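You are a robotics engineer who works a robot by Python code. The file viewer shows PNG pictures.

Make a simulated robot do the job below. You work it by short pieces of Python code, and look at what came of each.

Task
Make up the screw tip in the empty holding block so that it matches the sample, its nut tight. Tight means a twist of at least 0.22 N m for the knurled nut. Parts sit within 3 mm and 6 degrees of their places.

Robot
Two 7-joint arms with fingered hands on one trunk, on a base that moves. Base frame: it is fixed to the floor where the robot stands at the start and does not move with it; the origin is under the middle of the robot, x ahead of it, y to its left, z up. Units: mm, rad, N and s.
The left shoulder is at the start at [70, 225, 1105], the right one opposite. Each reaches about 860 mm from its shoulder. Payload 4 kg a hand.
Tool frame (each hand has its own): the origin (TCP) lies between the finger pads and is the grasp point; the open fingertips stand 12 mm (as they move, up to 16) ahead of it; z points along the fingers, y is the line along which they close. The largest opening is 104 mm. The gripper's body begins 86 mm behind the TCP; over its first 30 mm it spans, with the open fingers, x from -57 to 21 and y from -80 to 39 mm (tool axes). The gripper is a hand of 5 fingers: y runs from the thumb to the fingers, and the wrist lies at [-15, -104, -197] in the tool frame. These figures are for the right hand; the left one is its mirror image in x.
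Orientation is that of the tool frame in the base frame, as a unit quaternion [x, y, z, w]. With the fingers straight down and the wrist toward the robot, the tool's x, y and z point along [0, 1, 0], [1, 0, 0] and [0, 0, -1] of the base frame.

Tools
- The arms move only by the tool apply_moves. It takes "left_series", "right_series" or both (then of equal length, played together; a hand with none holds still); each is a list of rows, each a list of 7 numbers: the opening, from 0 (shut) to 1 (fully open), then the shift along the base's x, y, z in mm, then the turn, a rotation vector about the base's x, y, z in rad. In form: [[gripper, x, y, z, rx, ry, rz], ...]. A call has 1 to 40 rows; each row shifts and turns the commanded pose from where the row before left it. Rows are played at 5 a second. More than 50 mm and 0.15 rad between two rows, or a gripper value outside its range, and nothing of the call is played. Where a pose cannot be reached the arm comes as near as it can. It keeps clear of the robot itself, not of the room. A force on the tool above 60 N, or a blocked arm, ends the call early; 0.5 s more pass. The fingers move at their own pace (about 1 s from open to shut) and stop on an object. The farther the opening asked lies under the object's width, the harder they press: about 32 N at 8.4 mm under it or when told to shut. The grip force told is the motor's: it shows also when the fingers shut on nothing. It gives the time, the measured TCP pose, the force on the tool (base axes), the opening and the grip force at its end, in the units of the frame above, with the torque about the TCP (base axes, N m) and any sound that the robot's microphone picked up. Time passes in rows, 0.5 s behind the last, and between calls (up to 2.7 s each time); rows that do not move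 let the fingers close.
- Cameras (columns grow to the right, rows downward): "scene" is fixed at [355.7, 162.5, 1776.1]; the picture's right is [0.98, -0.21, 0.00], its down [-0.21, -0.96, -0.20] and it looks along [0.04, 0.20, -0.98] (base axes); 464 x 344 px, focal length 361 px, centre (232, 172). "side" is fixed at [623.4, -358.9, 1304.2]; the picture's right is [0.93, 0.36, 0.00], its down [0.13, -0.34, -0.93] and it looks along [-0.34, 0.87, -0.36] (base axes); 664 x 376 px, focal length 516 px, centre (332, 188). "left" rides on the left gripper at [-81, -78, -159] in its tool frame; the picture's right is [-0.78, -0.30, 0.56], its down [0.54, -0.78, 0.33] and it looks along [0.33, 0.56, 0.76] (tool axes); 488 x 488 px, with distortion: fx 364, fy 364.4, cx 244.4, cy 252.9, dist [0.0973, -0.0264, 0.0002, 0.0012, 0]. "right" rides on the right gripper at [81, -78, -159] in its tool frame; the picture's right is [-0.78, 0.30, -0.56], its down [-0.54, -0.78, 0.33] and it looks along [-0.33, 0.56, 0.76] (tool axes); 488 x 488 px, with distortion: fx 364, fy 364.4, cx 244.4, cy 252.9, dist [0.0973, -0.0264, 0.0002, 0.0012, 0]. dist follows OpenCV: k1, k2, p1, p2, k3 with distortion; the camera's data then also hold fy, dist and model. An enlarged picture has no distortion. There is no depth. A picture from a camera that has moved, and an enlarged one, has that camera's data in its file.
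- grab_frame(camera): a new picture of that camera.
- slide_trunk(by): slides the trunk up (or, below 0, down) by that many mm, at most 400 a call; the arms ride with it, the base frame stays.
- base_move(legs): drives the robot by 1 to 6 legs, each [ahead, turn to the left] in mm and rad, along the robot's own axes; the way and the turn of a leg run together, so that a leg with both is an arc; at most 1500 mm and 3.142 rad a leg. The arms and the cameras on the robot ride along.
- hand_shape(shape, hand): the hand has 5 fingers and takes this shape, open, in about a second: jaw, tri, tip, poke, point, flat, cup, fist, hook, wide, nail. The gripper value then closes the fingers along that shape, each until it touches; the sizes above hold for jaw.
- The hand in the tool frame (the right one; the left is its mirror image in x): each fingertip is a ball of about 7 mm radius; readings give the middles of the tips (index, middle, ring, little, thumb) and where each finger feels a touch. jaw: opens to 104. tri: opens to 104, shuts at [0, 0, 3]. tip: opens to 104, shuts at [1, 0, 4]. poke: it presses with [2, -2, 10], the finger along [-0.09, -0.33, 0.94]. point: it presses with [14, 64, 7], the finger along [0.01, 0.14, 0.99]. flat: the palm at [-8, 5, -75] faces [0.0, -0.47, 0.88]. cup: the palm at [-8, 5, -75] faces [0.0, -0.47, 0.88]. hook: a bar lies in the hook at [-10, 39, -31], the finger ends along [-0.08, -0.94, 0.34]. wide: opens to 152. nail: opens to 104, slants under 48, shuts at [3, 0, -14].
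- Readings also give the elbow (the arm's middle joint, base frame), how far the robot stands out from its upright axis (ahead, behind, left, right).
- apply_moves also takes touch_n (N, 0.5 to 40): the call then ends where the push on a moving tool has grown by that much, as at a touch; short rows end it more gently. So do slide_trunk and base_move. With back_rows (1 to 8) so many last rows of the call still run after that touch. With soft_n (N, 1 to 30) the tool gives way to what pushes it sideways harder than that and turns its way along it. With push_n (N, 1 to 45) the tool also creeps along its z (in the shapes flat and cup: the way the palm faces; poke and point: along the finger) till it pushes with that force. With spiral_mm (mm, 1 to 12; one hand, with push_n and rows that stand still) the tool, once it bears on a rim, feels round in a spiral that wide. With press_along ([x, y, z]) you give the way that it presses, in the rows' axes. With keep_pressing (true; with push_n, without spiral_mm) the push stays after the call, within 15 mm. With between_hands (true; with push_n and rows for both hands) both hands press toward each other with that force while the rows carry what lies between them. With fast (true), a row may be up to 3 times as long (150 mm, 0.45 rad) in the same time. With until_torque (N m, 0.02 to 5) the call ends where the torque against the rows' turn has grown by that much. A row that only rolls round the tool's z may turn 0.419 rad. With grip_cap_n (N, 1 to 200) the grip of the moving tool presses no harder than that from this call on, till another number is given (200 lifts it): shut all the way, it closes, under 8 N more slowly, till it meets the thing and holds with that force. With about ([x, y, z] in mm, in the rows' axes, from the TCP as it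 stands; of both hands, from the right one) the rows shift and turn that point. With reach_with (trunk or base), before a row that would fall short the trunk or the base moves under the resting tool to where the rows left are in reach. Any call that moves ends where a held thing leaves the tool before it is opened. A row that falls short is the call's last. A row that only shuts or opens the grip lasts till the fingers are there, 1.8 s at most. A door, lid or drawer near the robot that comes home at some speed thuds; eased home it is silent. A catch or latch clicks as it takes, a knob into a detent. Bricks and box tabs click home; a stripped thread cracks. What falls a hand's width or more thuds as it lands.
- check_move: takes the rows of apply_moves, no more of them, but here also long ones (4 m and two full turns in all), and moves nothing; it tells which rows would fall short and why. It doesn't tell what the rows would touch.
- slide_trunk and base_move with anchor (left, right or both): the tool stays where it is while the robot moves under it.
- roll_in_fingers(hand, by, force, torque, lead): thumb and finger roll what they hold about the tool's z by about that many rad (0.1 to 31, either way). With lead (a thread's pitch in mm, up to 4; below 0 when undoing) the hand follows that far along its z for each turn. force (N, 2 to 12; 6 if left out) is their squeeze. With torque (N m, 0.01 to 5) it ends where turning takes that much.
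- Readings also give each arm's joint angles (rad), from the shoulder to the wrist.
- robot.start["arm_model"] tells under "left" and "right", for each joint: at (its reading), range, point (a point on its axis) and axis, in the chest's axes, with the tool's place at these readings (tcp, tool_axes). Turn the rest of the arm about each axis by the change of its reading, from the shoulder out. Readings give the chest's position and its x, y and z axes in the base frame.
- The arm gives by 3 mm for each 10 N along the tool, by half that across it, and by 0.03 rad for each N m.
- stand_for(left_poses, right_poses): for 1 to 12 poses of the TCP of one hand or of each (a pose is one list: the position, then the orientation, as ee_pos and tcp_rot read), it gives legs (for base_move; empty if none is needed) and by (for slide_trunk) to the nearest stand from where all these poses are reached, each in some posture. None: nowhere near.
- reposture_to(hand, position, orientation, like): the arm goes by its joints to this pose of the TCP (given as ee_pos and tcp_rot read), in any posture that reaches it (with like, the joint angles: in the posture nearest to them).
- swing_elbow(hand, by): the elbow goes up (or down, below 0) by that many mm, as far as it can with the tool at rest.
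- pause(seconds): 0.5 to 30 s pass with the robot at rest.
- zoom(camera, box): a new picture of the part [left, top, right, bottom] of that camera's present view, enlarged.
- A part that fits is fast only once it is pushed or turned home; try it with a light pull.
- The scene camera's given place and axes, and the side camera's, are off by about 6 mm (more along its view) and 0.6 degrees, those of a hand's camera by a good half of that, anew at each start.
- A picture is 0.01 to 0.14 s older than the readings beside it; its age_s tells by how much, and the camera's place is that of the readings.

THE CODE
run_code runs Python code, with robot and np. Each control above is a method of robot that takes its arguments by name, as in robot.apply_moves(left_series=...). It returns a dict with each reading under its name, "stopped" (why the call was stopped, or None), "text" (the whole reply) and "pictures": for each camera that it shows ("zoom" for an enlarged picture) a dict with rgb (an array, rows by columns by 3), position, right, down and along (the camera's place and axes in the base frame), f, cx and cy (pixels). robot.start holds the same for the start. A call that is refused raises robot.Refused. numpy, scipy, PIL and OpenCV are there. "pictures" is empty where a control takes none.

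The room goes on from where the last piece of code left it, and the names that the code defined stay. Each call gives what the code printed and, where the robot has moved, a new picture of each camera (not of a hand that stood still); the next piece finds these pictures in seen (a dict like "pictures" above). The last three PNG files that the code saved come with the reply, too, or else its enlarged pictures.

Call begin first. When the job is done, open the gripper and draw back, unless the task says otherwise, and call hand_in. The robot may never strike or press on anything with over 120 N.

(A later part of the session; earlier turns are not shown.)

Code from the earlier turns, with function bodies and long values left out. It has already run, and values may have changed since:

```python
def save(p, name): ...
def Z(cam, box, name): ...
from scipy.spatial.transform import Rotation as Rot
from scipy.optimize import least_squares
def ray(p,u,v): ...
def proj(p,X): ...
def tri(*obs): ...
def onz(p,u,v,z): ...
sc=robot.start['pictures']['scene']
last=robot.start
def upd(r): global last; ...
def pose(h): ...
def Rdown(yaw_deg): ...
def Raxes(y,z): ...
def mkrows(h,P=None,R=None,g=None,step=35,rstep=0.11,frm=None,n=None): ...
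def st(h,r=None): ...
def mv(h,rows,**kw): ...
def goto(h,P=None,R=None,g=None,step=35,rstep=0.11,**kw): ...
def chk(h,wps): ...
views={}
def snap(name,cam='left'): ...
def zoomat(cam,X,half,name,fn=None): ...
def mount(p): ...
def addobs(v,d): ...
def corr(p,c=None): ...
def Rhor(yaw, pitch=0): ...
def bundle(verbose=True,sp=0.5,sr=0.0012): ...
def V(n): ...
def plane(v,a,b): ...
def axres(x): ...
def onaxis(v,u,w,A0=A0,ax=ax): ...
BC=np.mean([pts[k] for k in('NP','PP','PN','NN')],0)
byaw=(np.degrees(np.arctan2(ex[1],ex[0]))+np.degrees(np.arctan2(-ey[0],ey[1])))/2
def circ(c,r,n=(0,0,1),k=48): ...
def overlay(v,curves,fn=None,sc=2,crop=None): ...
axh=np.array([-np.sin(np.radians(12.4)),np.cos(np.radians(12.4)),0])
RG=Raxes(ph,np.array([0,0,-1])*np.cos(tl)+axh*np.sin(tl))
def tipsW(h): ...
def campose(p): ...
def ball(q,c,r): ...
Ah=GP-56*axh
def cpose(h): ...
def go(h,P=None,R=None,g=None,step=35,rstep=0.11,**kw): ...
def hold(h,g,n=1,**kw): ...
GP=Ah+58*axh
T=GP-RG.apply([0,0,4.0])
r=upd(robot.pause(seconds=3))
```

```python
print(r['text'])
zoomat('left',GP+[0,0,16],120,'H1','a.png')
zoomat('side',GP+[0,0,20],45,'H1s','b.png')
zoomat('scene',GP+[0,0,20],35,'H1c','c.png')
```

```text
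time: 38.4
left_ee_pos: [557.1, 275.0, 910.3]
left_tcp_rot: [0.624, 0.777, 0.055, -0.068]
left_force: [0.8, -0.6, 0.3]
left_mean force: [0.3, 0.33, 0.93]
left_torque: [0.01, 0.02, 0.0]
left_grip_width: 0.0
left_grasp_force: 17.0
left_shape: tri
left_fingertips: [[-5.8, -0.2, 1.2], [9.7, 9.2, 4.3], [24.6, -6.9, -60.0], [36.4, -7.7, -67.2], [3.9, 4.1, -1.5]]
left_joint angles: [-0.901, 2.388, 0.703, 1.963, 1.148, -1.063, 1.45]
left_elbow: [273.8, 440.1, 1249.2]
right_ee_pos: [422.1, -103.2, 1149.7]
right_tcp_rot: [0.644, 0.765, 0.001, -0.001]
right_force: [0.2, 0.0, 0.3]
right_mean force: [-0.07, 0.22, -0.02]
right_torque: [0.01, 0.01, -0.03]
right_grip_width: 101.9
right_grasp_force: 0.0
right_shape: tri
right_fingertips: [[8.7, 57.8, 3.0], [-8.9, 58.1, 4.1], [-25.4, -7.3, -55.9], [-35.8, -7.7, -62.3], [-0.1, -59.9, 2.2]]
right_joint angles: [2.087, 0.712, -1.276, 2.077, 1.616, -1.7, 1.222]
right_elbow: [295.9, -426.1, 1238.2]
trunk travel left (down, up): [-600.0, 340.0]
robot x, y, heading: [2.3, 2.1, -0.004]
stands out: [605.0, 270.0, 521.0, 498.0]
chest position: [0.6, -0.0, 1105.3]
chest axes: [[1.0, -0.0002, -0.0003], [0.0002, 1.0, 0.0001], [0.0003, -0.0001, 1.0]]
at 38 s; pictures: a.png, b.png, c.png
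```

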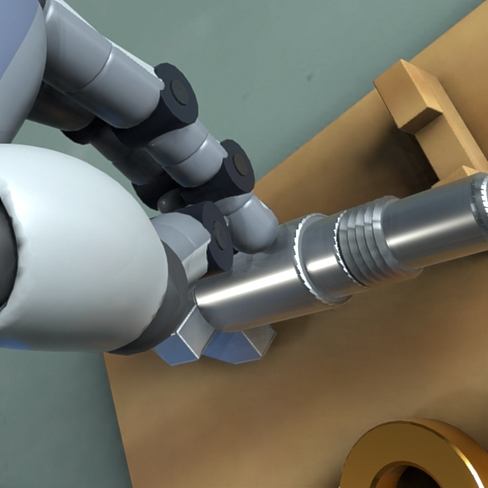

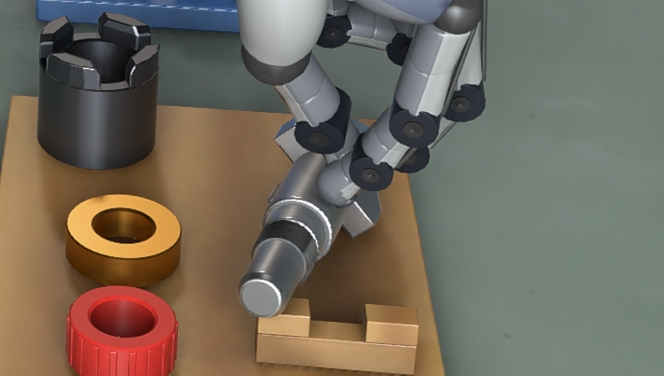

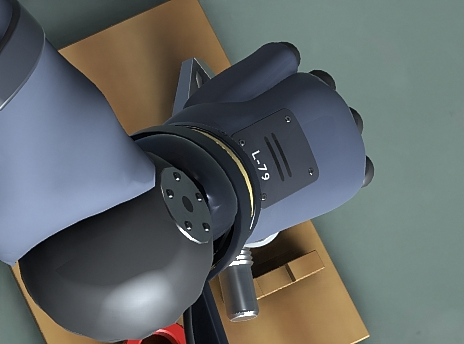

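```python
mv('left',[[0,0,0,8,0,0,0]]*4)
mv('left',[[0.6,0,0,20,0,0,0]]*2)
go('left',[520,300,985],Rdown(5))
zoomat('left',[545,280,890],110,'E1','a.png')
zoomat('side',[545,270,890],45,'E1s','b.png')
go('left',[530,330,1000],Rdown(-45))
zoomat('left',[545,280,890],110,'E2','c.png')
```

```text
left t 39.1 stop: stopped in row 1 (left hand): the held thing left the tool; the commanded pose is now the measured one p [556.9 275.5 910.6] z [-0.039, 0.172, -0.984] y [0.976, 0.217, -0.001] F [0.8, -0.1, 1.2] T [0.02, -0.01, -0.03] w 0.0 gf 5.0
left t 40.0 stop: None p [557.4 275.8 950.1] z [-0.037, 0.17, -0.985] y [0.976, 0.216, 0.001] F [1.2, 0.3, 0.4] T [-0.02, -0.05, 0.02] w 59.0 gf 0.0
left t 40.9 stop: None p [521.8 298.4 988.8] z [0.004, 0.002, -1.0] y [0.997, 0.083, 0.004] F [0.2, 0.7, -0.5] T [-0.01, -0.01, -0.01] w 62.9 gf 0.0
   cam-pose [520.42 297.53 987.1 ] err [ 0.42 -2.47  2.1 ] [ 0.18 -0.27 -0.23]
left t 42.8 stop: None p [531.8 331.6 999.6] z [-0.002, -0.001, -1.0] y [0.706, -0.708, -0.001] F [-0.7, 0.1, 0.7] T [-0.02, 0.02, 0.0] w 62.9 gf 0.0
   cam-pose [529.48 332.28 999.08] err [-0.52  2.28 -0.92] [-0.11  0.06 -0.16]
at 43 s; pictures: scene, left, side, a.png, b.png, c.png
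```

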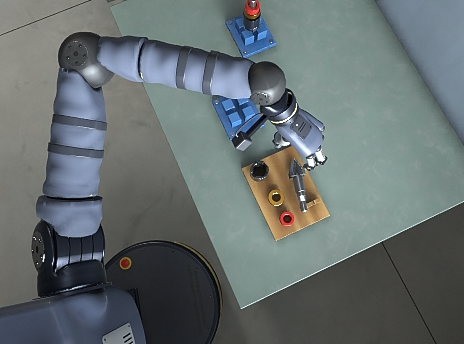

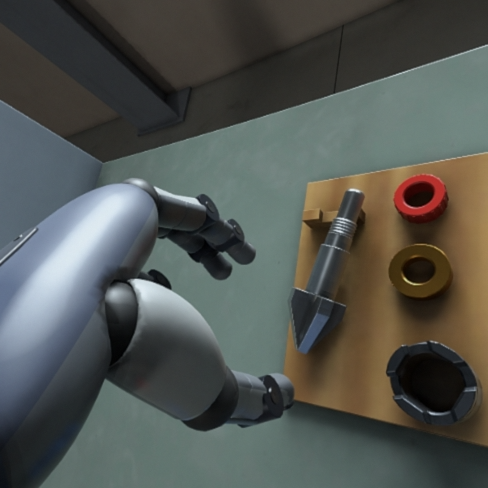

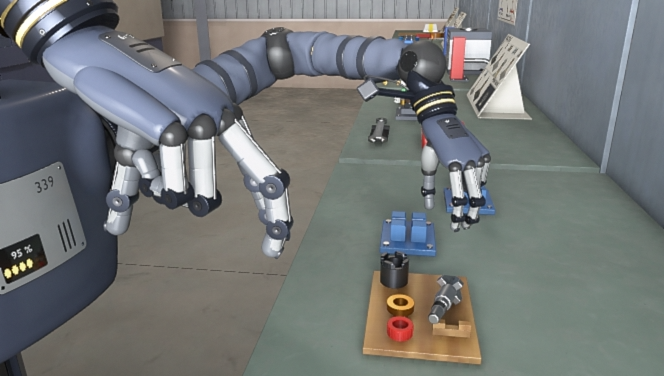

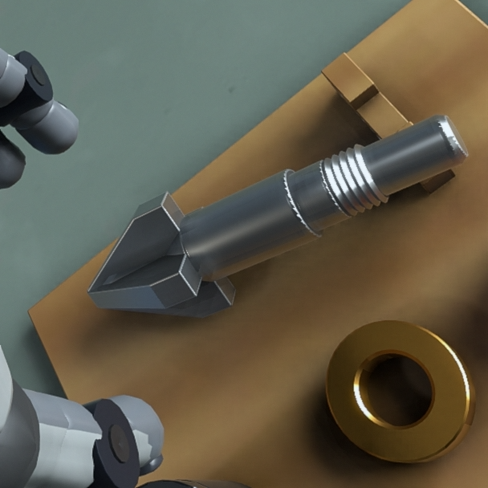

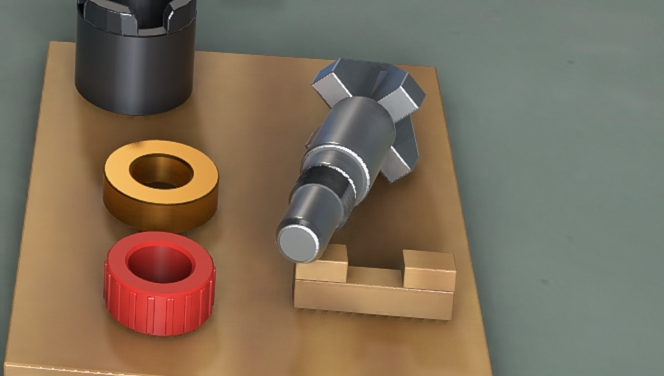

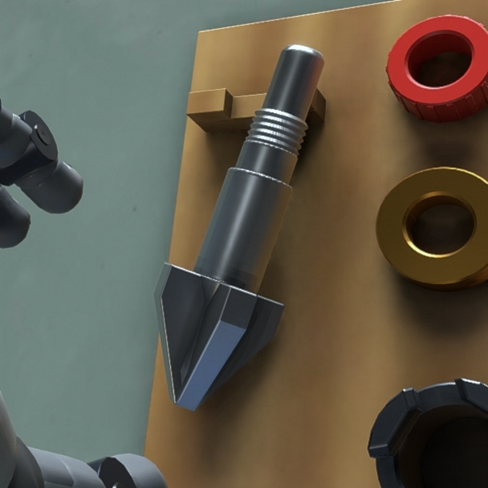

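```python
def raydist(p,uv,A,d):
    o,rd=ray(p,*uv);M=np.stack([d,-rd],1);t=np.linalg.lstsq(M,o-A,rcond=None)[0]
    return t[0],np.linalg.norm(A+t[0]*d-o-t[1]*rd)
def bodycurves(A,d,u=None):
    cs=[circ(A+t*d,rr,d) for t,rr in[(43.8,12),(82.3,12),(20.2,9.5),(32.4,10),(-4,8)]]
    if u is not None:
        u=u-d*(u@d);u=u/np.linalg.norm(u)
        for k in range(4):
            e=Rot.from_rotvec(d*k*np.pi/2).apply(u);f=np.cross(d,e)
            for s_ in(-4.5,4.5): cs.append(np.array([A+t*d+rr*e+s_*f for t,rr in[(82.3,12),(82.3,22),(92.3,22),(130,3)]]))
    return cs
for nm,a,b in [('shoulder',(304,203),(260,180)),('finA',(187,254),(221,283)),('finB',(166,191),(165,263)),('point',(94,297),(185,405))]:
    print(nm,tri((V('E1'),*a),(V('E2'),*b)))
pl=[plane('E1',(205,243),(445,139)),plane('E2',(229,277),(302,58)),plane('E1s',(355,120),(298,243))]
s=least_squares(axres,[545,895,545,890]);print(s.x,s.fun)
A1=np.array([s.x[0],220,s.x[1]]);B1=np.array([s.x[2],320,s.x[3]]);ax1=(B1-A1)/np.linalg.norm(B1-A1);print(ax1)
for v,uv in [('E1',(286,170)),('E1',(321,236)),('E2',(229,170)),('E2',(293,187))]: print(raydist(V(v),uv,A1,ax1))
tt=np.mean([raydist(V(v),uv,A1,ax1)[0] for v,uv in [('E1',(286,170)),('E1',(321,236)),('E2',(229,170)),('E2',(293,187))]])
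A1=A1+(tt-43.8)*ax1
cs=bodycurves(A1,ax1,np.array([1,0,1.]))
overlay('E1',cs,'a.png');overlay('E2',cs,'b.png');overlay('E1s',cs,'c.png')
```

```text
shoulder (array([547.86, 259.05, 891.36]), array([0.1, 0.1]))
finA (array([546.59, 299.89, 898.01]), array([0.06, 0.06]))
finB (array([569.35, 298.65, 900.23]), array([0.39, 0.39]))
point (array([551.45, 343.75, 886.03]), array([0.31, 0.31]))
[544.02 898.58 548.65 892.93] [ 0.63  1.59 -0.57 -1.44 -0.08 -0.19]
[ 0.05  1.   -0.06]
(np.float64(38.49223338882944), np.float64(11.823197494893737))
(np.float64(37.98503502240593), np.float64(11.135656428841264))
(np.float64(40.50917395205767), np.float64(10.908855430476738))
(np.float64(39.293746565322806), np.float64(11.992263232178885))
at 43 s; pictures: a.png, b.png, c.png
```

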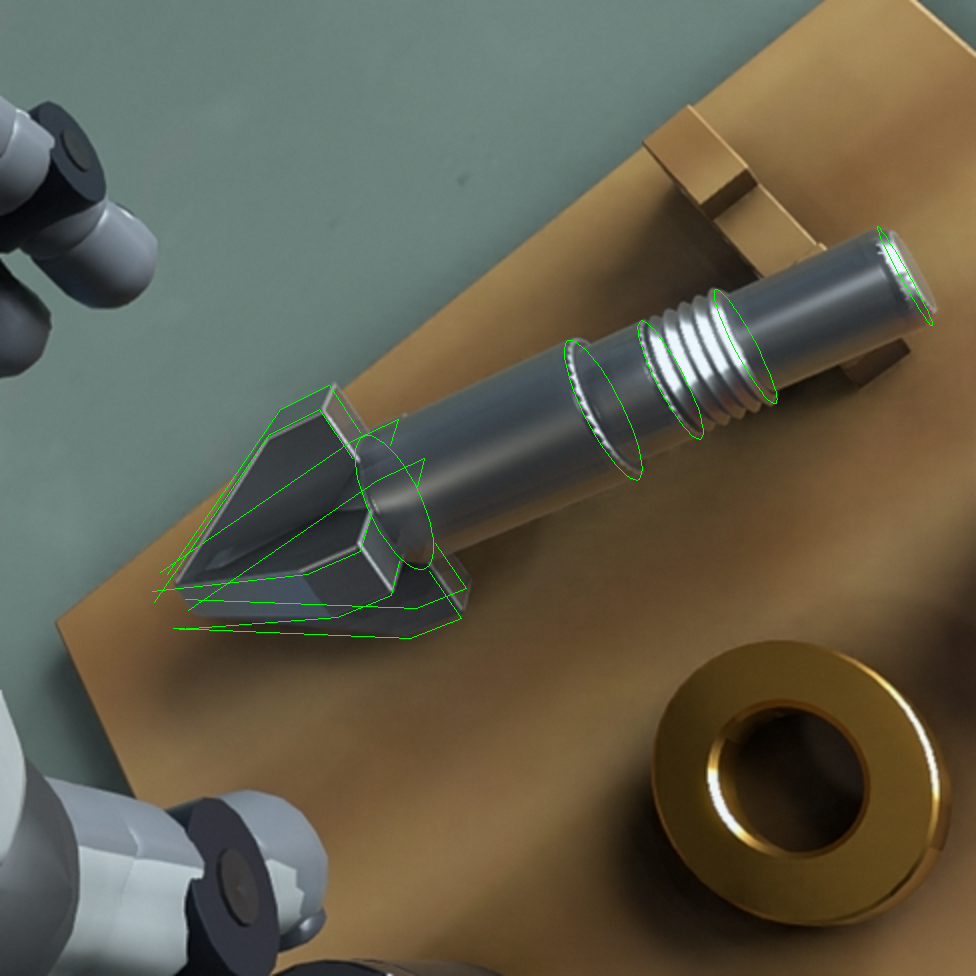

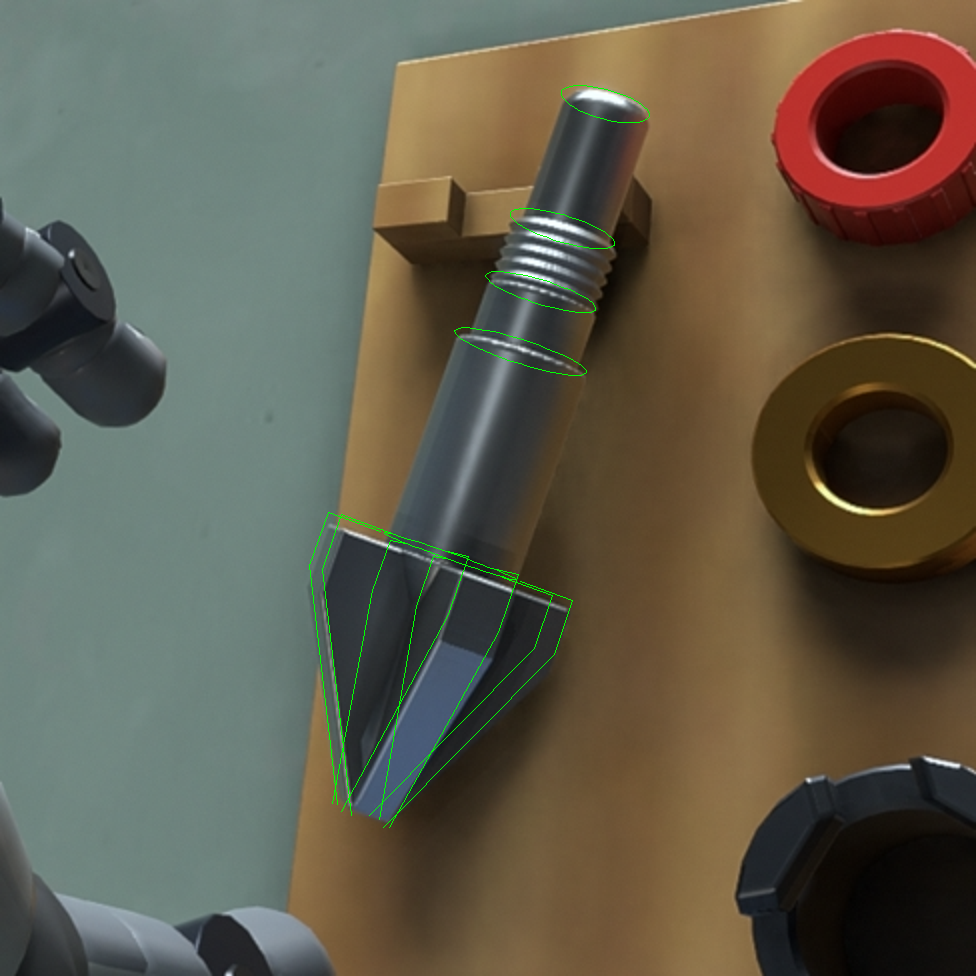

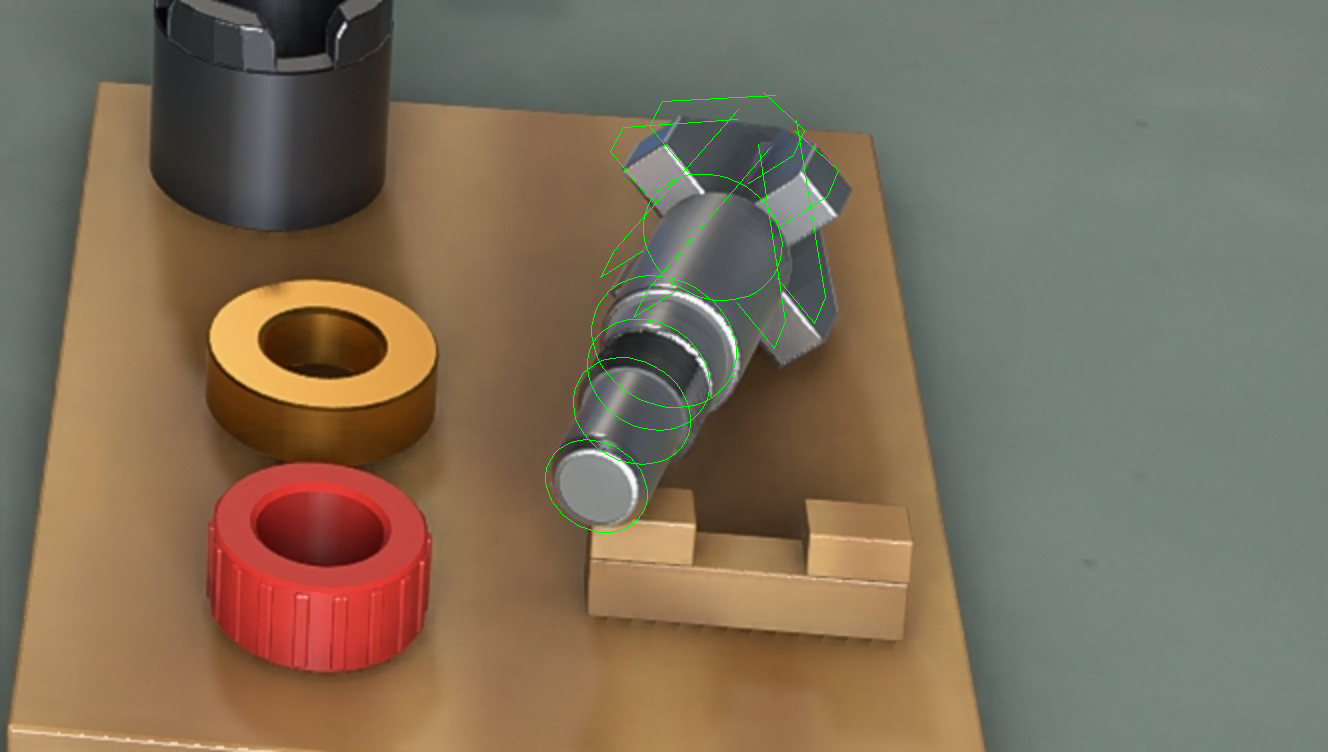

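```python
def axres2(x):
    return axres(x)+[3*((x[1]+(x[3]-x[1])*0.87)-889.5)]
s=least_squares(axres2,[545,895,545,890]);print(s.x,s.fun)
A1=np.array([s.x[0],220,s.x[1]]);B1=np.array([s.x[2],320,s.x[3]]);ax1=(B1-A1)/np.linalg.norm(B1-A1);print(ax1)
tt=np.mean([raydist(V(v),uv,A1,ax1)[0] for v,uv in [('E1',(286,170)),('E1',(321,236)),('E2',(229,170)),('E2',(293,187))]])
A1=A1+(tt-43.8)*ax1
GP=A1+62*ax1;print(GP)
RG=Raxes([ax1[1],-ax1[0],0],[0,0,-1])
T=GP+[0,0,2.0]
go('left',T+[0,0,60],RG,g=0.42)
go('left',T+[0,0,25],RG,g=0.42,step=12)
p=zoomat('left',GP+[0,0,10],110,'E3')
overlay('E3',bodycurves(A1,ax1,np.array([1,0,1.])),'a.png')
```

```text
[544.14 897.91 549.44 888.46] [ 0.76  2.48 -0.38 -0.19 -0.38 -2.23  0.56]
[ 0.05  0.99 -0.09]
[547.16 276.98 892.53]
left t 44.5 stop: None p [549.7 275.8 953.6] z [-0.006, 0.006, -1.0] y [0.999, -0.045, -0.006] F [-0.5, 0.3, -0.7] T [0.0, 0.02, 0.0] w 42.8 gf 0.1
   cam-pose [548.5  276.15 953.48] err [ 1.34 -0.83 -1.05] [0.42 0.27 0.39]
left t 45.6 stop: None p [548.5 278.1 918.7] z [0.001, -0.004, -1.0] y [0.998, -0.057, 0.002] F [-0.1, 0.4, -0.1] T [-0.01, 0.01, 0.04] w 42.8 gf 0.0
   cam-pose [546.12 278.5  918.98] err [-1.04  1.52 -0.55] [-0.27 -0.02 -0.2 ]
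at 46 s; pictures: scene, left, side, a.png
```

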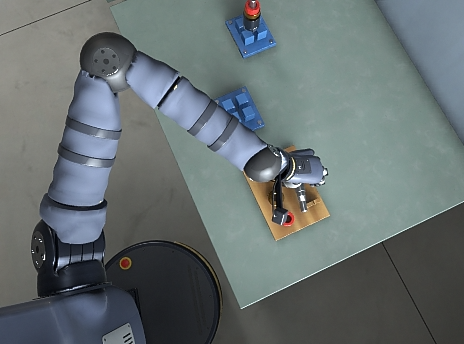

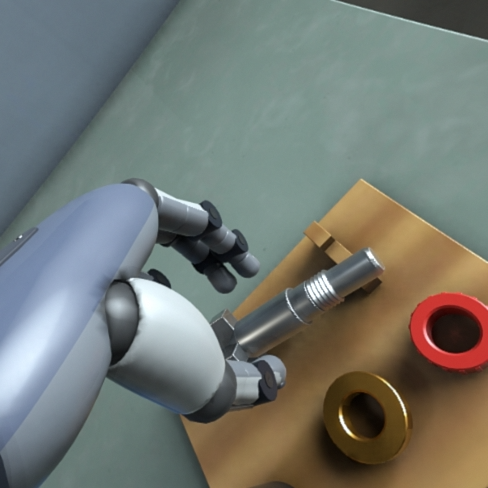

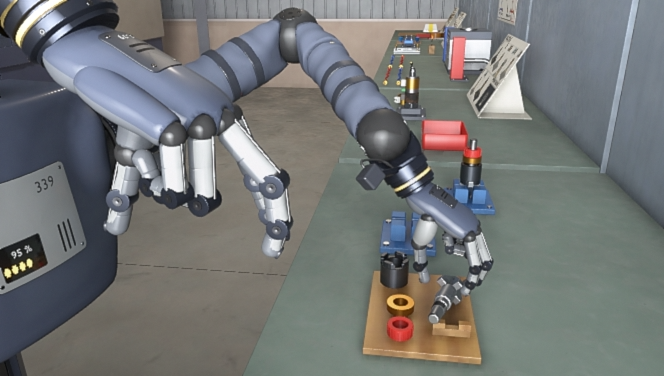

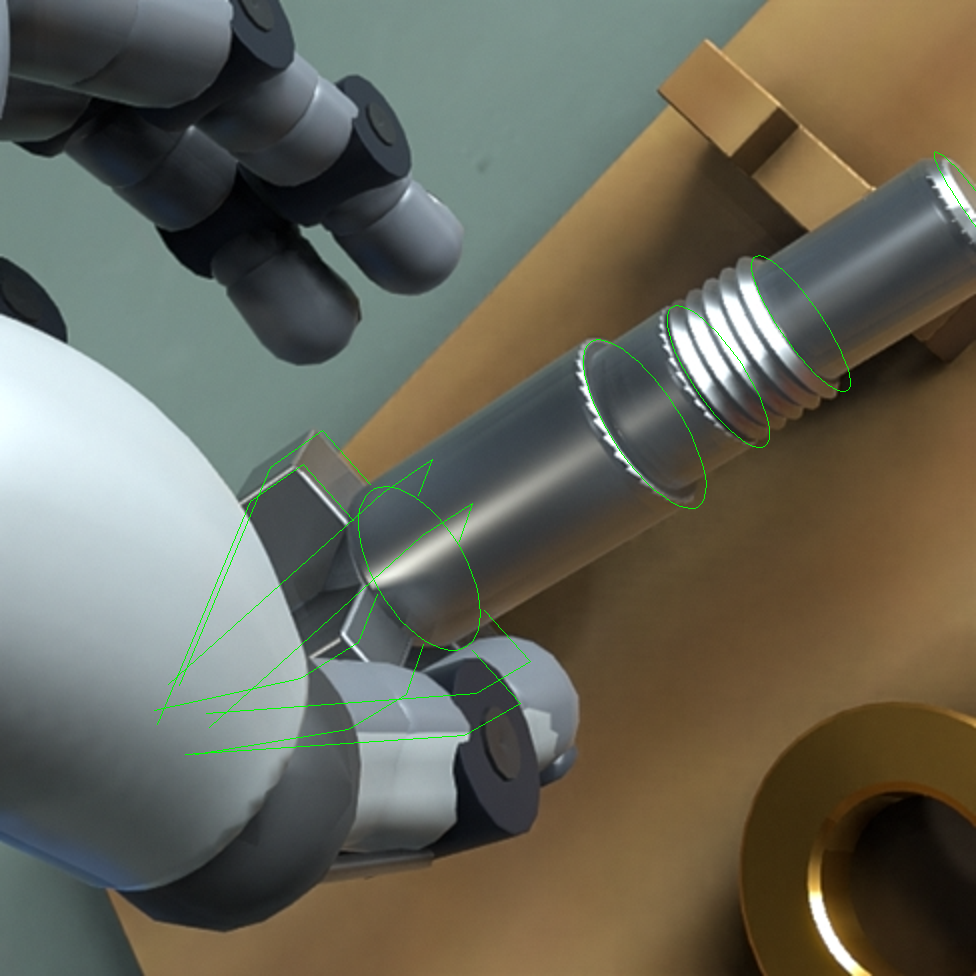

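```python
def touch(r,h):
    for l in r['text'].split('\n'):
        if l.startswith(h+'_touch') or l.startswith(h+'_fingertips') or l.startswith(h+'_mean') or 'sound' in l or 'heard' in l: print('   ',l)
go('left',T+[0,0,6],RG,step=8,touch_n=5)
go('left',T,None,step=4,touch_n=5)
hold('left',0.3)
r=hold('left',0.0,2,grip_cap_n=12); touch(r,'left')
zoomat('left',GP,90,'H2','a.png')
r=mv('left',[[0,0,0,2.5,0,0,0]]*2+[[0,0,0,0,0,0,0]]*3); touch(r,'left')
zoomat('left',GP+[0,0,5],90,'H3','b.png')
for i in range(3):
    r=upd(robot.pause(seconds=2)); touch(r,'left')
zoomat('left',GP+[0,0,5],90,'H4','c.png')
```

```text
left t 46.8 stop: None p [547.9 276.4 902. ] z [-0.0, -0.006, -1.0] y [0.999, -0.054, 0.0] F [-0.3, 0.5, 0.0] T [0.0, 0.01, -0.01] w 42.8 gf 0.0
   cam-pose [546.62 277.2  900.78] err [-0.54  0.22  0.25] [-0.29 -0.11 -0.09]
left t 47.6 stop: None p [548.9 276.9 895.5] z [-0.0, -0.006, -1.0] y [0.999, -0.054, 0.0] F [0.8, -0.8, -1.4] T [-0.01, -0.03, -0.01] w 42.8 gf 0.0
   cam-pose [548.32 276.51 894.84] err [ 1.16 -0.47  0.32] None
left t 48.6 stop: None p [549.  276.8 895.7] z [0.001, -0.007, -1.0] y [0.998, -0.055, 0.002] F [-0.4, 0.1, 1.4] T [0.0, 0.0, 0.05] w 30.3 gf 0.0
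left t 50.1 stop: None p [549.2 276.9 895.2] z [0.001, -0.007, -1.0] y [0.998, -0.055, 0.002] F [-1.3, 0.1, 0.2] T [0.01, -0.01, -0.01] w 19.1 gf 11.7
    left_mean force: [0.26, 0.14, 0.0]
    left_fingertips: [[-8.9, 17.4, 4.0], [9.1, 17.2, 3.7], [25.6, -7.3, -62.4], [35.2, -6.8, -67.1], [-0.5, -16.5, 3.3]]
    left_touch: [[-9.0, 12.0, 3.5], [8.9, 14.1, 3.2], -, -, [-0.3, -11.5, 3.4]]
left t 51.3 stop: None p [549.  277.2 900.1] z [0.001, -0.004, -1.0] y [0.999, -0.054, 0.002] F [-0.3, -0.2, -3.5] T [-0.01, -0.05, 0.0] w 19.0 gf 11.5
    left_mean force: [0.15, 0.39, -3.44]
    left_fingertips: [[-8.9, 17.4, 4.0], [9.1, 17.2, 3.7], [25.3, -5.5, -66.2], [37.3, -5.7, -70.7], [-0.5, -16.5, 3.3]]
    left_touch: [[-8.8, 11.9, 2.9], [9.2, 11.5, 4.7], -, -, [0.5, -11.8, 2.9]]
    left_mean force: [-0.08, 0.29, -3.28]
    left_fingertips: [[-8.9, 17.4, 4.0], [9.1, 17.2, 3.7], [25.3, -5.5, -66.2], [37.3, -5.7, -70.7], [-0.5, -16.5, 3.3]]
    left_touch: [[-8.9, 12.0, 3.4], [8.9, 11.8, 5.7], -, -, [0.0, -11.8, 2.7]]
    left_mean force: [0.07, -0.1, -3.19]
    left_fingertips: [[-8.7, 16.0, 4.1], [9.1, 17.2, 3.7], [25.3, -5.5, -66.2], [37.3, -5.7, -70.7], [-0.5, -16.5, 3.3]]
    left_touch: [[-7.9, 11.0, 2.8], [9.1, 11.7, 5.6], -, -, [0.4, -11.9, 3.3]]
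    left_mean force: [-0.02, 0.02, -3.11]
    left_fingertips: [[-8.7, 16.0, 4.1], [8.1, 16.4, 4.2], [25.3, -5.5, -66.2], [37.3, -5.7, -70.7], [-0.5, -16.5, 3.3]]
    left_touch: [[-7.9, 10.7, 3.0], [8.2, 12.2, 4.1], -, -, [-0.7, -12.2, 2.7]]
at 57 s; pictures: scene, left, side, a.png, b.png, c.png
```

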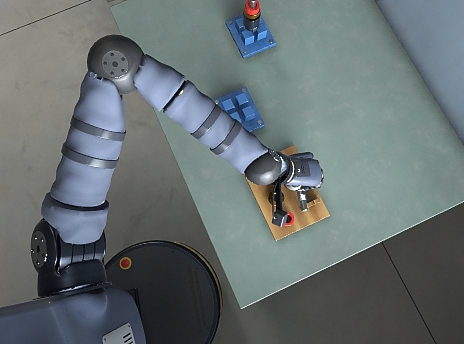

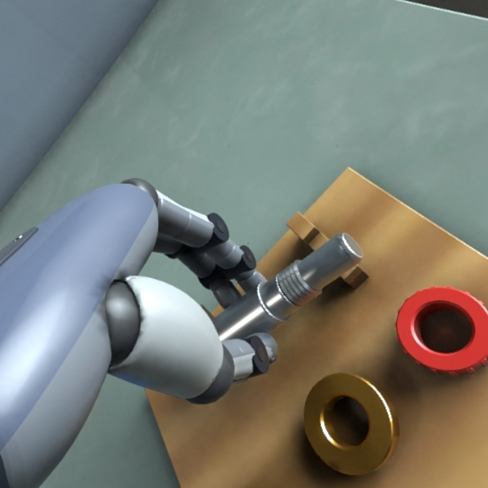

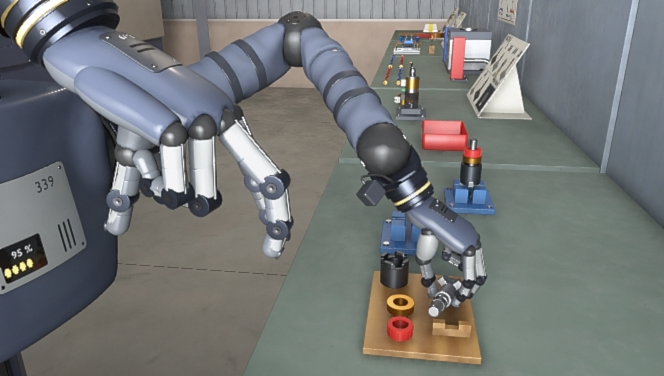

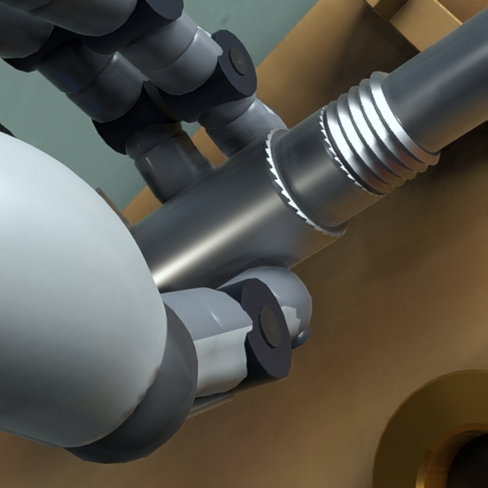

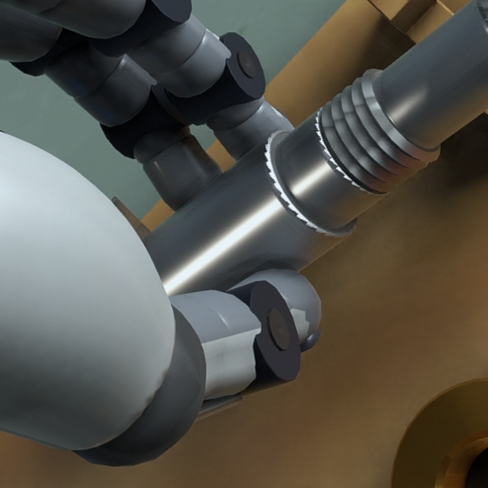

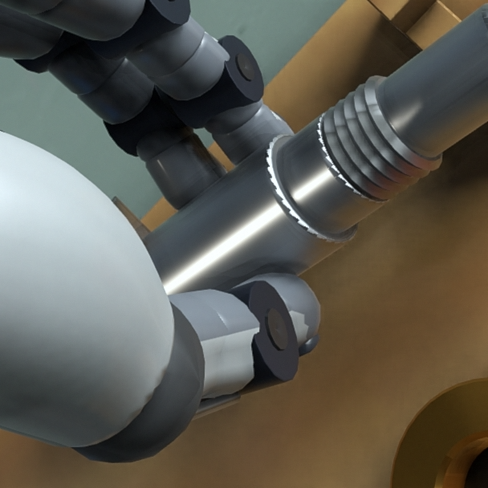

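```python
zoomat('left',GP+[0,-15,5],110,'H5','a.png')
zoomat('side',GP+[0,0,10],36,'H5s','b.png')
zoomat('scene',GP+[0,0,10],30,'H5c','c.png')
print(cpose('left')[0])
```

```text
[548.55 276.39 897.59]
at 57 s; pictures: a.png, b.png, c.png
```

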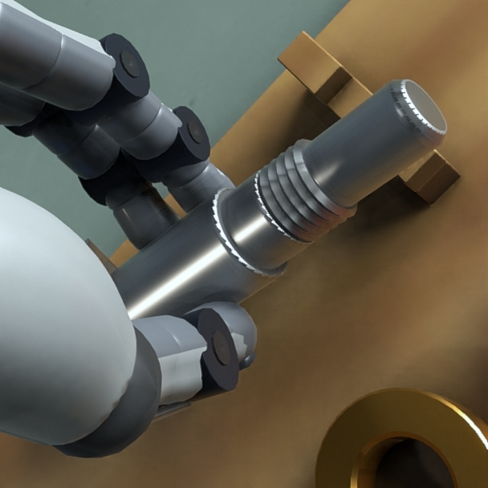

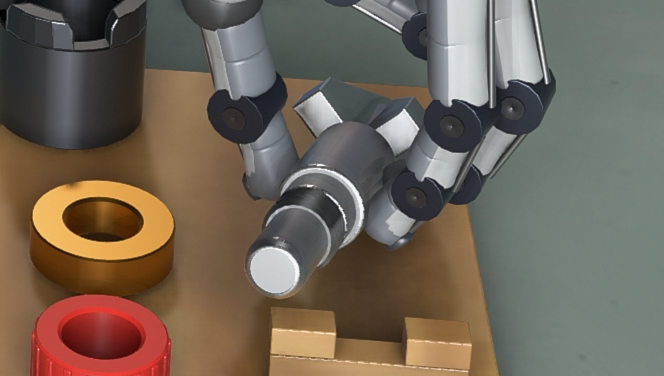

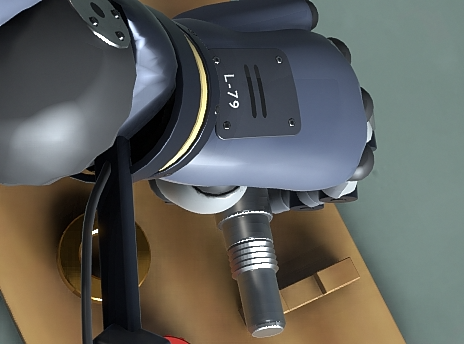

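```python
E,e=tri((V('H5'),424,108),(V('H5s'),274,271),(V('H5c'),267,333));print(E,e)
S,e=tri((V('H5'),252,230),(V('H5s'),322,207),(V('H5c'),245,219));print(S,e)
d=(S-E)/np.linalg.norm(S-E);print(d,np.linalg.norm(S-E))
P,R=campose(views['H5']);print('in tool: axis',R.inv().apply(d),'shoulder',R.inv().apply(S-P))
scn=dict(sc);scn['cam']='scene';scn=corr(scn)
e1=onz(scn,140,68,860);e2=onz(scn,248,305,860);print(e1,e2)
ed=(e1-e2)/np.linalg.norm(e1-e2);en=np.array([ed[1],-ed[0],0])
def clear(h):
    P,R=pose(h);W=P+R.apply([15 if h=='left' else -15,-104,-197]);El=np.array(last[h+'_elbow'])
    X=El+np.linspace(0,1,30)[:,None]*(W-El)
    a=np.maximum(0,-(X-e2)@en);b=np.maximum(0,X[:,2]-860)
    print(h,'elbow',El,'wrist',W,'forearm axis to table',np.hypot(a,b).min().round(1))
RI=Rhor(-32.5,8)
Rm=Rot.from_rotvec((RI*R.inv()).as_rotvec()*0.5)*R
chk('left',[([545,280,925],R),([525,330,975],Rm),([470,450,1000],RI),([443,502,1000],RI),([443,502,942],RI)])
```

```text
[542.63 211.9  909.74] [0.82 0.22 0.91]
[547.06 260.02 899.57] [0.58 0.14 0.5 ]
[ 0.09  0.97 -0.21] 49.37773407531433
in tool: axis [0.98 0.04 0.2 ] shoulder [-16.43  -0.59  -1.92]
[206.34 688.24 860.  ] [366.08  24.49 860.  ]
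every row is in reach
left fingertips at the last pose, as now bent (base frame): [[455.0, 511.0, 951.0], [454.0, 513.0, 934.0], [382.0, 533.0, 927.0], [375.0, 536.0, 916.0], [436.0, 485.0, 942.0]]
at 57 s; pictures: scene, side
```

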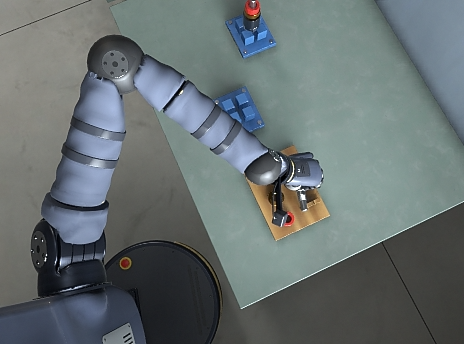

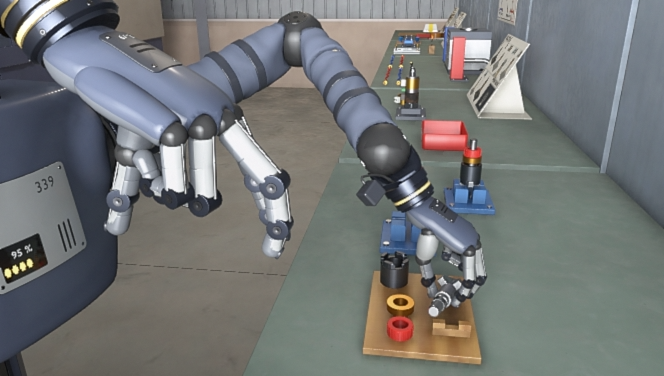

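```python
RI=Rhor(-32.5,12)
P,R=cpose('left')
Rm=Rot.from_rotvec((RI*R.inv()).as_rotvec()*0.5)*R
def path(h,wps,g=None,step=30,rstep=0.1):
    rows=[];f=cpose(h)
    for w in wps:
        Pw,Rw=w[0],w[1]
        Rw=f[1] if Rw is None else Rw
        rows+=mkrows(h,Pw,Rw,g,w[2] if len(w)>2 else step,rstep,frm=f);f=(np.array(Pw,float),Rw)
    return rows
rows=path('left',[([546,280,922],R,12),([525,330,972],Rm),([468,455,995],RI),([443,502,990],RI,18)])
print(len(rows))
r=mv('left',rows);touch(r,'left');clear('left')
P,R=cpose('left');print(P)
zoomat('left',P+[0,0,10],130,'I1','a.png')
zoomat('side',P+[0,0,-25],65,'I1s','b.png')
zoomat('scene',P+[0,0,-20],40,'I1c','c.png')
```

```text
24
left t 63.6 stop: None p [442.8 502.1 992.6] z [0.824, -0.526, -0.213] y [0.538, 0.843, -0.004] F [-0.2, 0.3, -3.4] T [0.01, 0.05, 0.0] w 18.0 gf 12.0
    left_fingertips: [[-8.3, 16.8, 4.1], [9.2, 14.4, 3.0], [25.3, -5.5, -66.2], [37.3, -5.7, -70.7], [-0.5, -15.7, 3.7]]
    left_touch: [[-8.1, 12.9, 2.8], [4.6, 12.1, 8.7], -, -, [-1.7, -9.7, 4.0]]
left elbow [-83.3 483.1 965.3] wrist [ 221.94  519.68 1020.23] forearm axis to table 162.1
[442.96 502.97 991.76]
at 64 s; pictures: scene, left, side, a.png, b.png, c.png
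```

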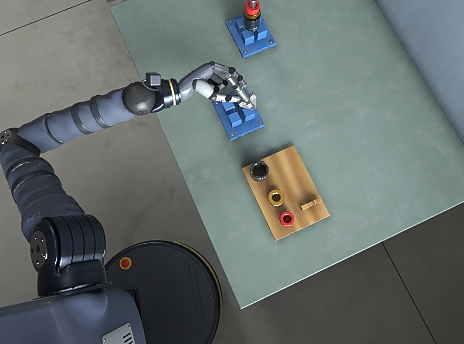

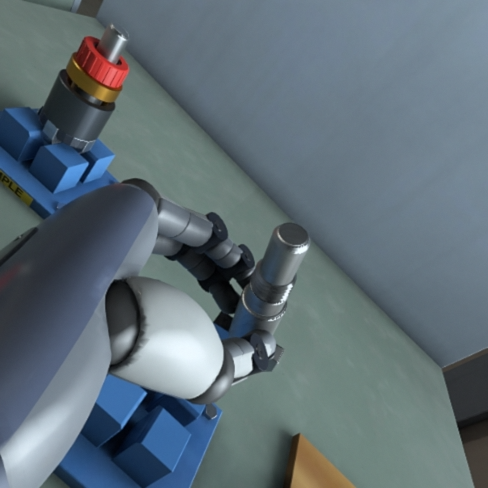

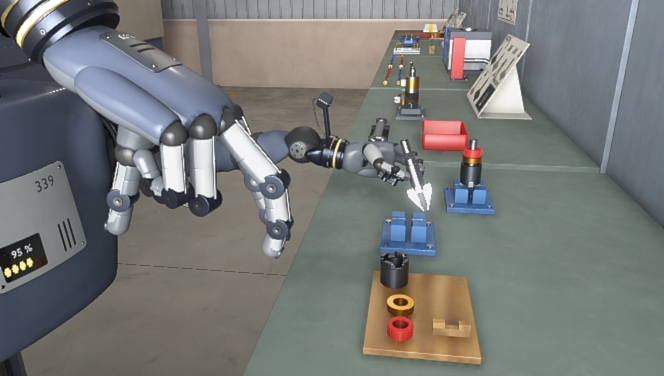

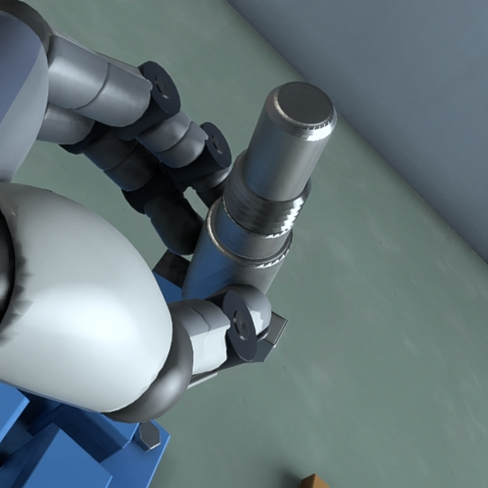

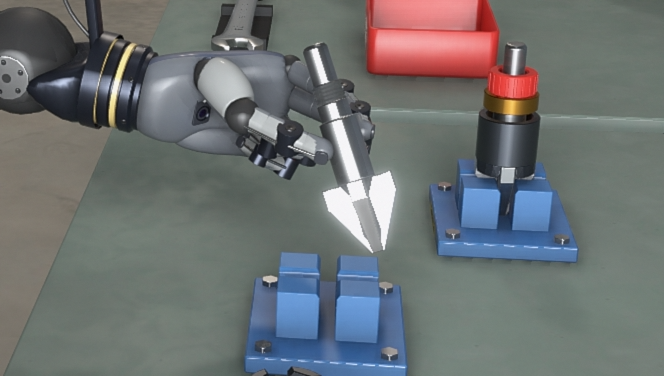

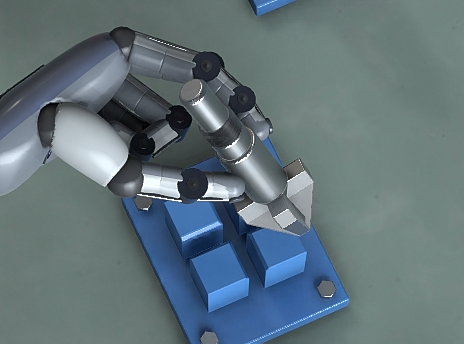

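```python
def fitbody(ob,x0):
    # frame: z = axis toward the point, origin t=0, x = first fin
    def res(x):
        Rb=Rot.from_rotvec(x[3:]);out=[]
        for v,uv,Xb in ob:
            p=V(v);X=x[:3]+Rb.apply(Xb);dd=(X-p['position'])@p['along']
            out+=list((proj(p,X)[0]-uv)*dd/p['f'])
        return np.array(out)
    s=least_squares(res,x0,x_scale=[1,1,1,.02,.02,.02],loss='soft_l1');print(s.fun)
    return s.x[:3],Rot.from_rotvec(s.x[3:])
Rb0=Rot.from_matrix(np.array([[0,-1,0],[-1,0,0],[0,0,-1.]]).T)  # x fin toward -y; y toward -x
ob=[('I1',(305,104),[0,0,-5]),('I1s',(316,46),[0,0,-5]),('I1c',(192,90),[0,0,-5]),('I1s',(377,250),[0,0,130]),
('I1s',(349,183),[22,4.5,82.3]),('I1s',(362,180),[22,-4.5,82.3]),('I1c',(273,215),[22,4.5,82.3]),('I1c',(288,207),[22,-4.5,82.3]),
('I1s',(323,192),[4.5,22,82.3]),('I1s',(390,171),[4.5,-22,82.3])]
Ab,Rb=fitbody(ob,np.r_[425,510,1050,Rb0.as_rotvec()])
print(Ab,Rb.as_matrix())
P,R=campose(views['I1']);print('in tool',R.inv().apply(Ab-P),(R.inv()*Rb).as_matrix())
cs=bodycurves(Ab,Rb.apply([0,0,1]),Rb.apply([1,0,0]))
overlay('I1',cs,'a.png');overlay('I1s',cs,'b.png');overlay('I1c',cs,'c.png')
```

```text
[-0.04 -0.19 -0.11  0.37  0.58  0.56  0.66  3.11 -0.63 -0.05  0.26 -0.78  0.11  0.1  -0.49 -0.6  -1.07 -0.61  0.39 -0.11]
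[ 425.58  518.19 1043.17] [[ 0.16 -0.91  0.39]
 [-0.92 -0.28 -0.27]
 [ 0.36 -0.32 -0.88]]
in tool [-45.39   3.35 -33.25] [[-0.48  0.44  0.76]
 [-0.69 -0.72 -0.02]
 [ 0.54 -0.53  0.65]]
at 64 s; pictures: a.png, b.png, c.png
```

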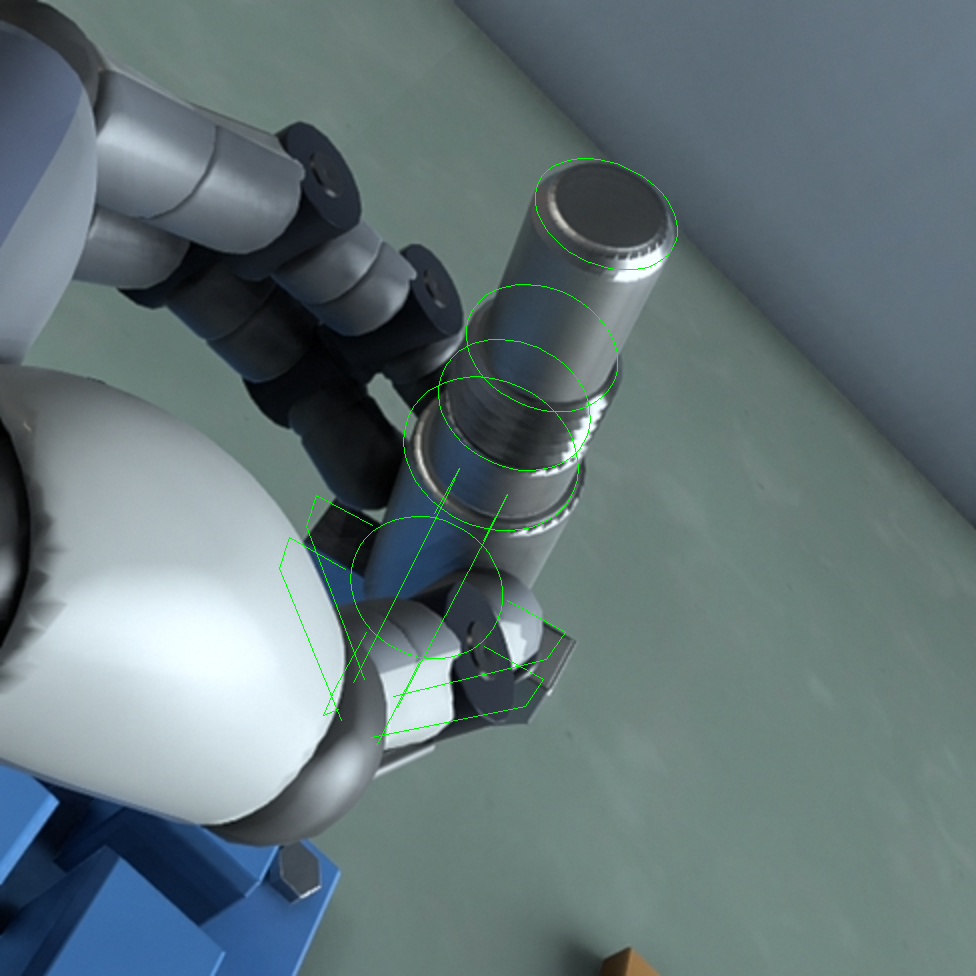

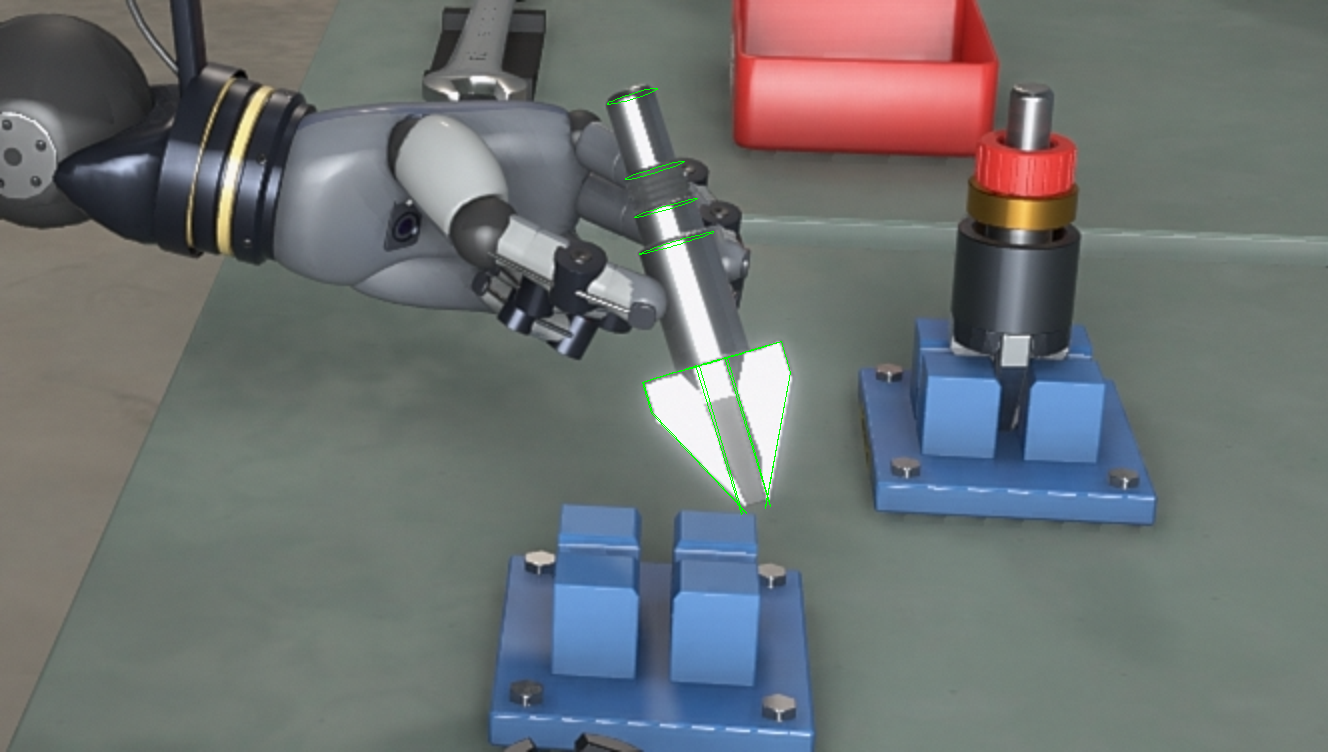

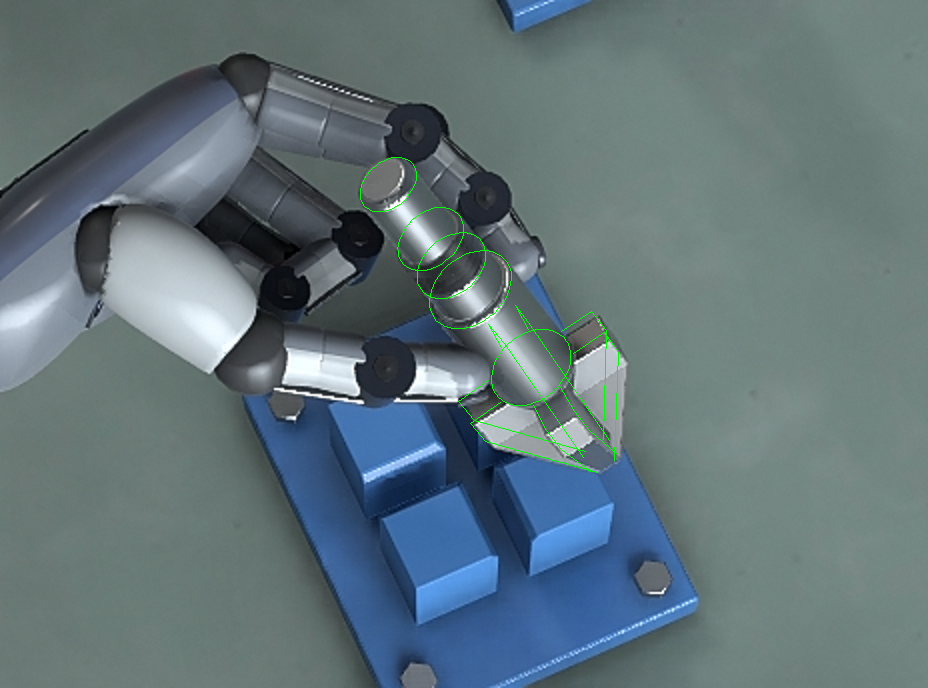

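```python
Ah_t=R.inv().apply(Ab-P);Rb_t=R.inv()*Rb
RbT=Rot.from_euler('z',byaw,degrees=True)*Rb0
def handfor(zpoint):
    Rh=RbT*Rb_t.inv();A=np.array([BC[0],BC[1],zpoint+130]);return A-Rh.apply(Ah_t),Rh
Ph,Rh=handfor(910);print(Ph,Rh.as_matrix())
r=mv('left',mkrows('left',Ph,Rh,rstep=0.13,frm=(P,R)));touch(r,'left');clear('left')
P,R=cpose('left');print(P-Ph)
zoomat('left',P+[0,0,10],130,'I2')
zoomat('side',P+[0,0,-25],55,'I2s')
zoomat('scene',P+[0,0,-20],35,'I2c')
Ab=P+R.apply(Ah_t);Rb=R*Rb_t
cs=bodycurves(Ab,Rb.apply([0,0,1]),Rb.apply([1,0,0]))
overlay('I2',cs,'a.png');overlay('I2s',cs,'b.png');overlay('I2c',cs,'c.png')
```

```text
[437.2  502.43 983.87] [[-0.54  0.55  0.64]
 [ 0.37  0.83 -0.41]
 [-0.76  0.02 -0.65]]
left t 64.9 stop: None p [437.  500.9 985.5] z [0.64, -0.411, -0.649] y [0.551, 0.835, 0.015] F [-0.6, -0.2, -4.4] T [0.01, 0.01, -0.02] w 17.8 gf 11.1
    left_fingertips: [[-8.3, 16.8, 4.1], [9.2, 14.4, 3.0], [25.3, -5.5, -66.2], [37.3, -5.7, -70.7], [0.9, -14.8, 2.3]]
    left_touch: [[-7.2, 12.4, 3.1], [6.6, 10.1, 7.3], -, -, [0.6, -10.3, 4.4]]
left elbow [-42.7 506.5 982.4] wrist [ 245.61  500.53 1100.48] forearm axis to table 223.7
[-1.45 -0.06 -0.68]
at 65 s; pictures: scene, left, side, a.png, b.png, c.png
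```

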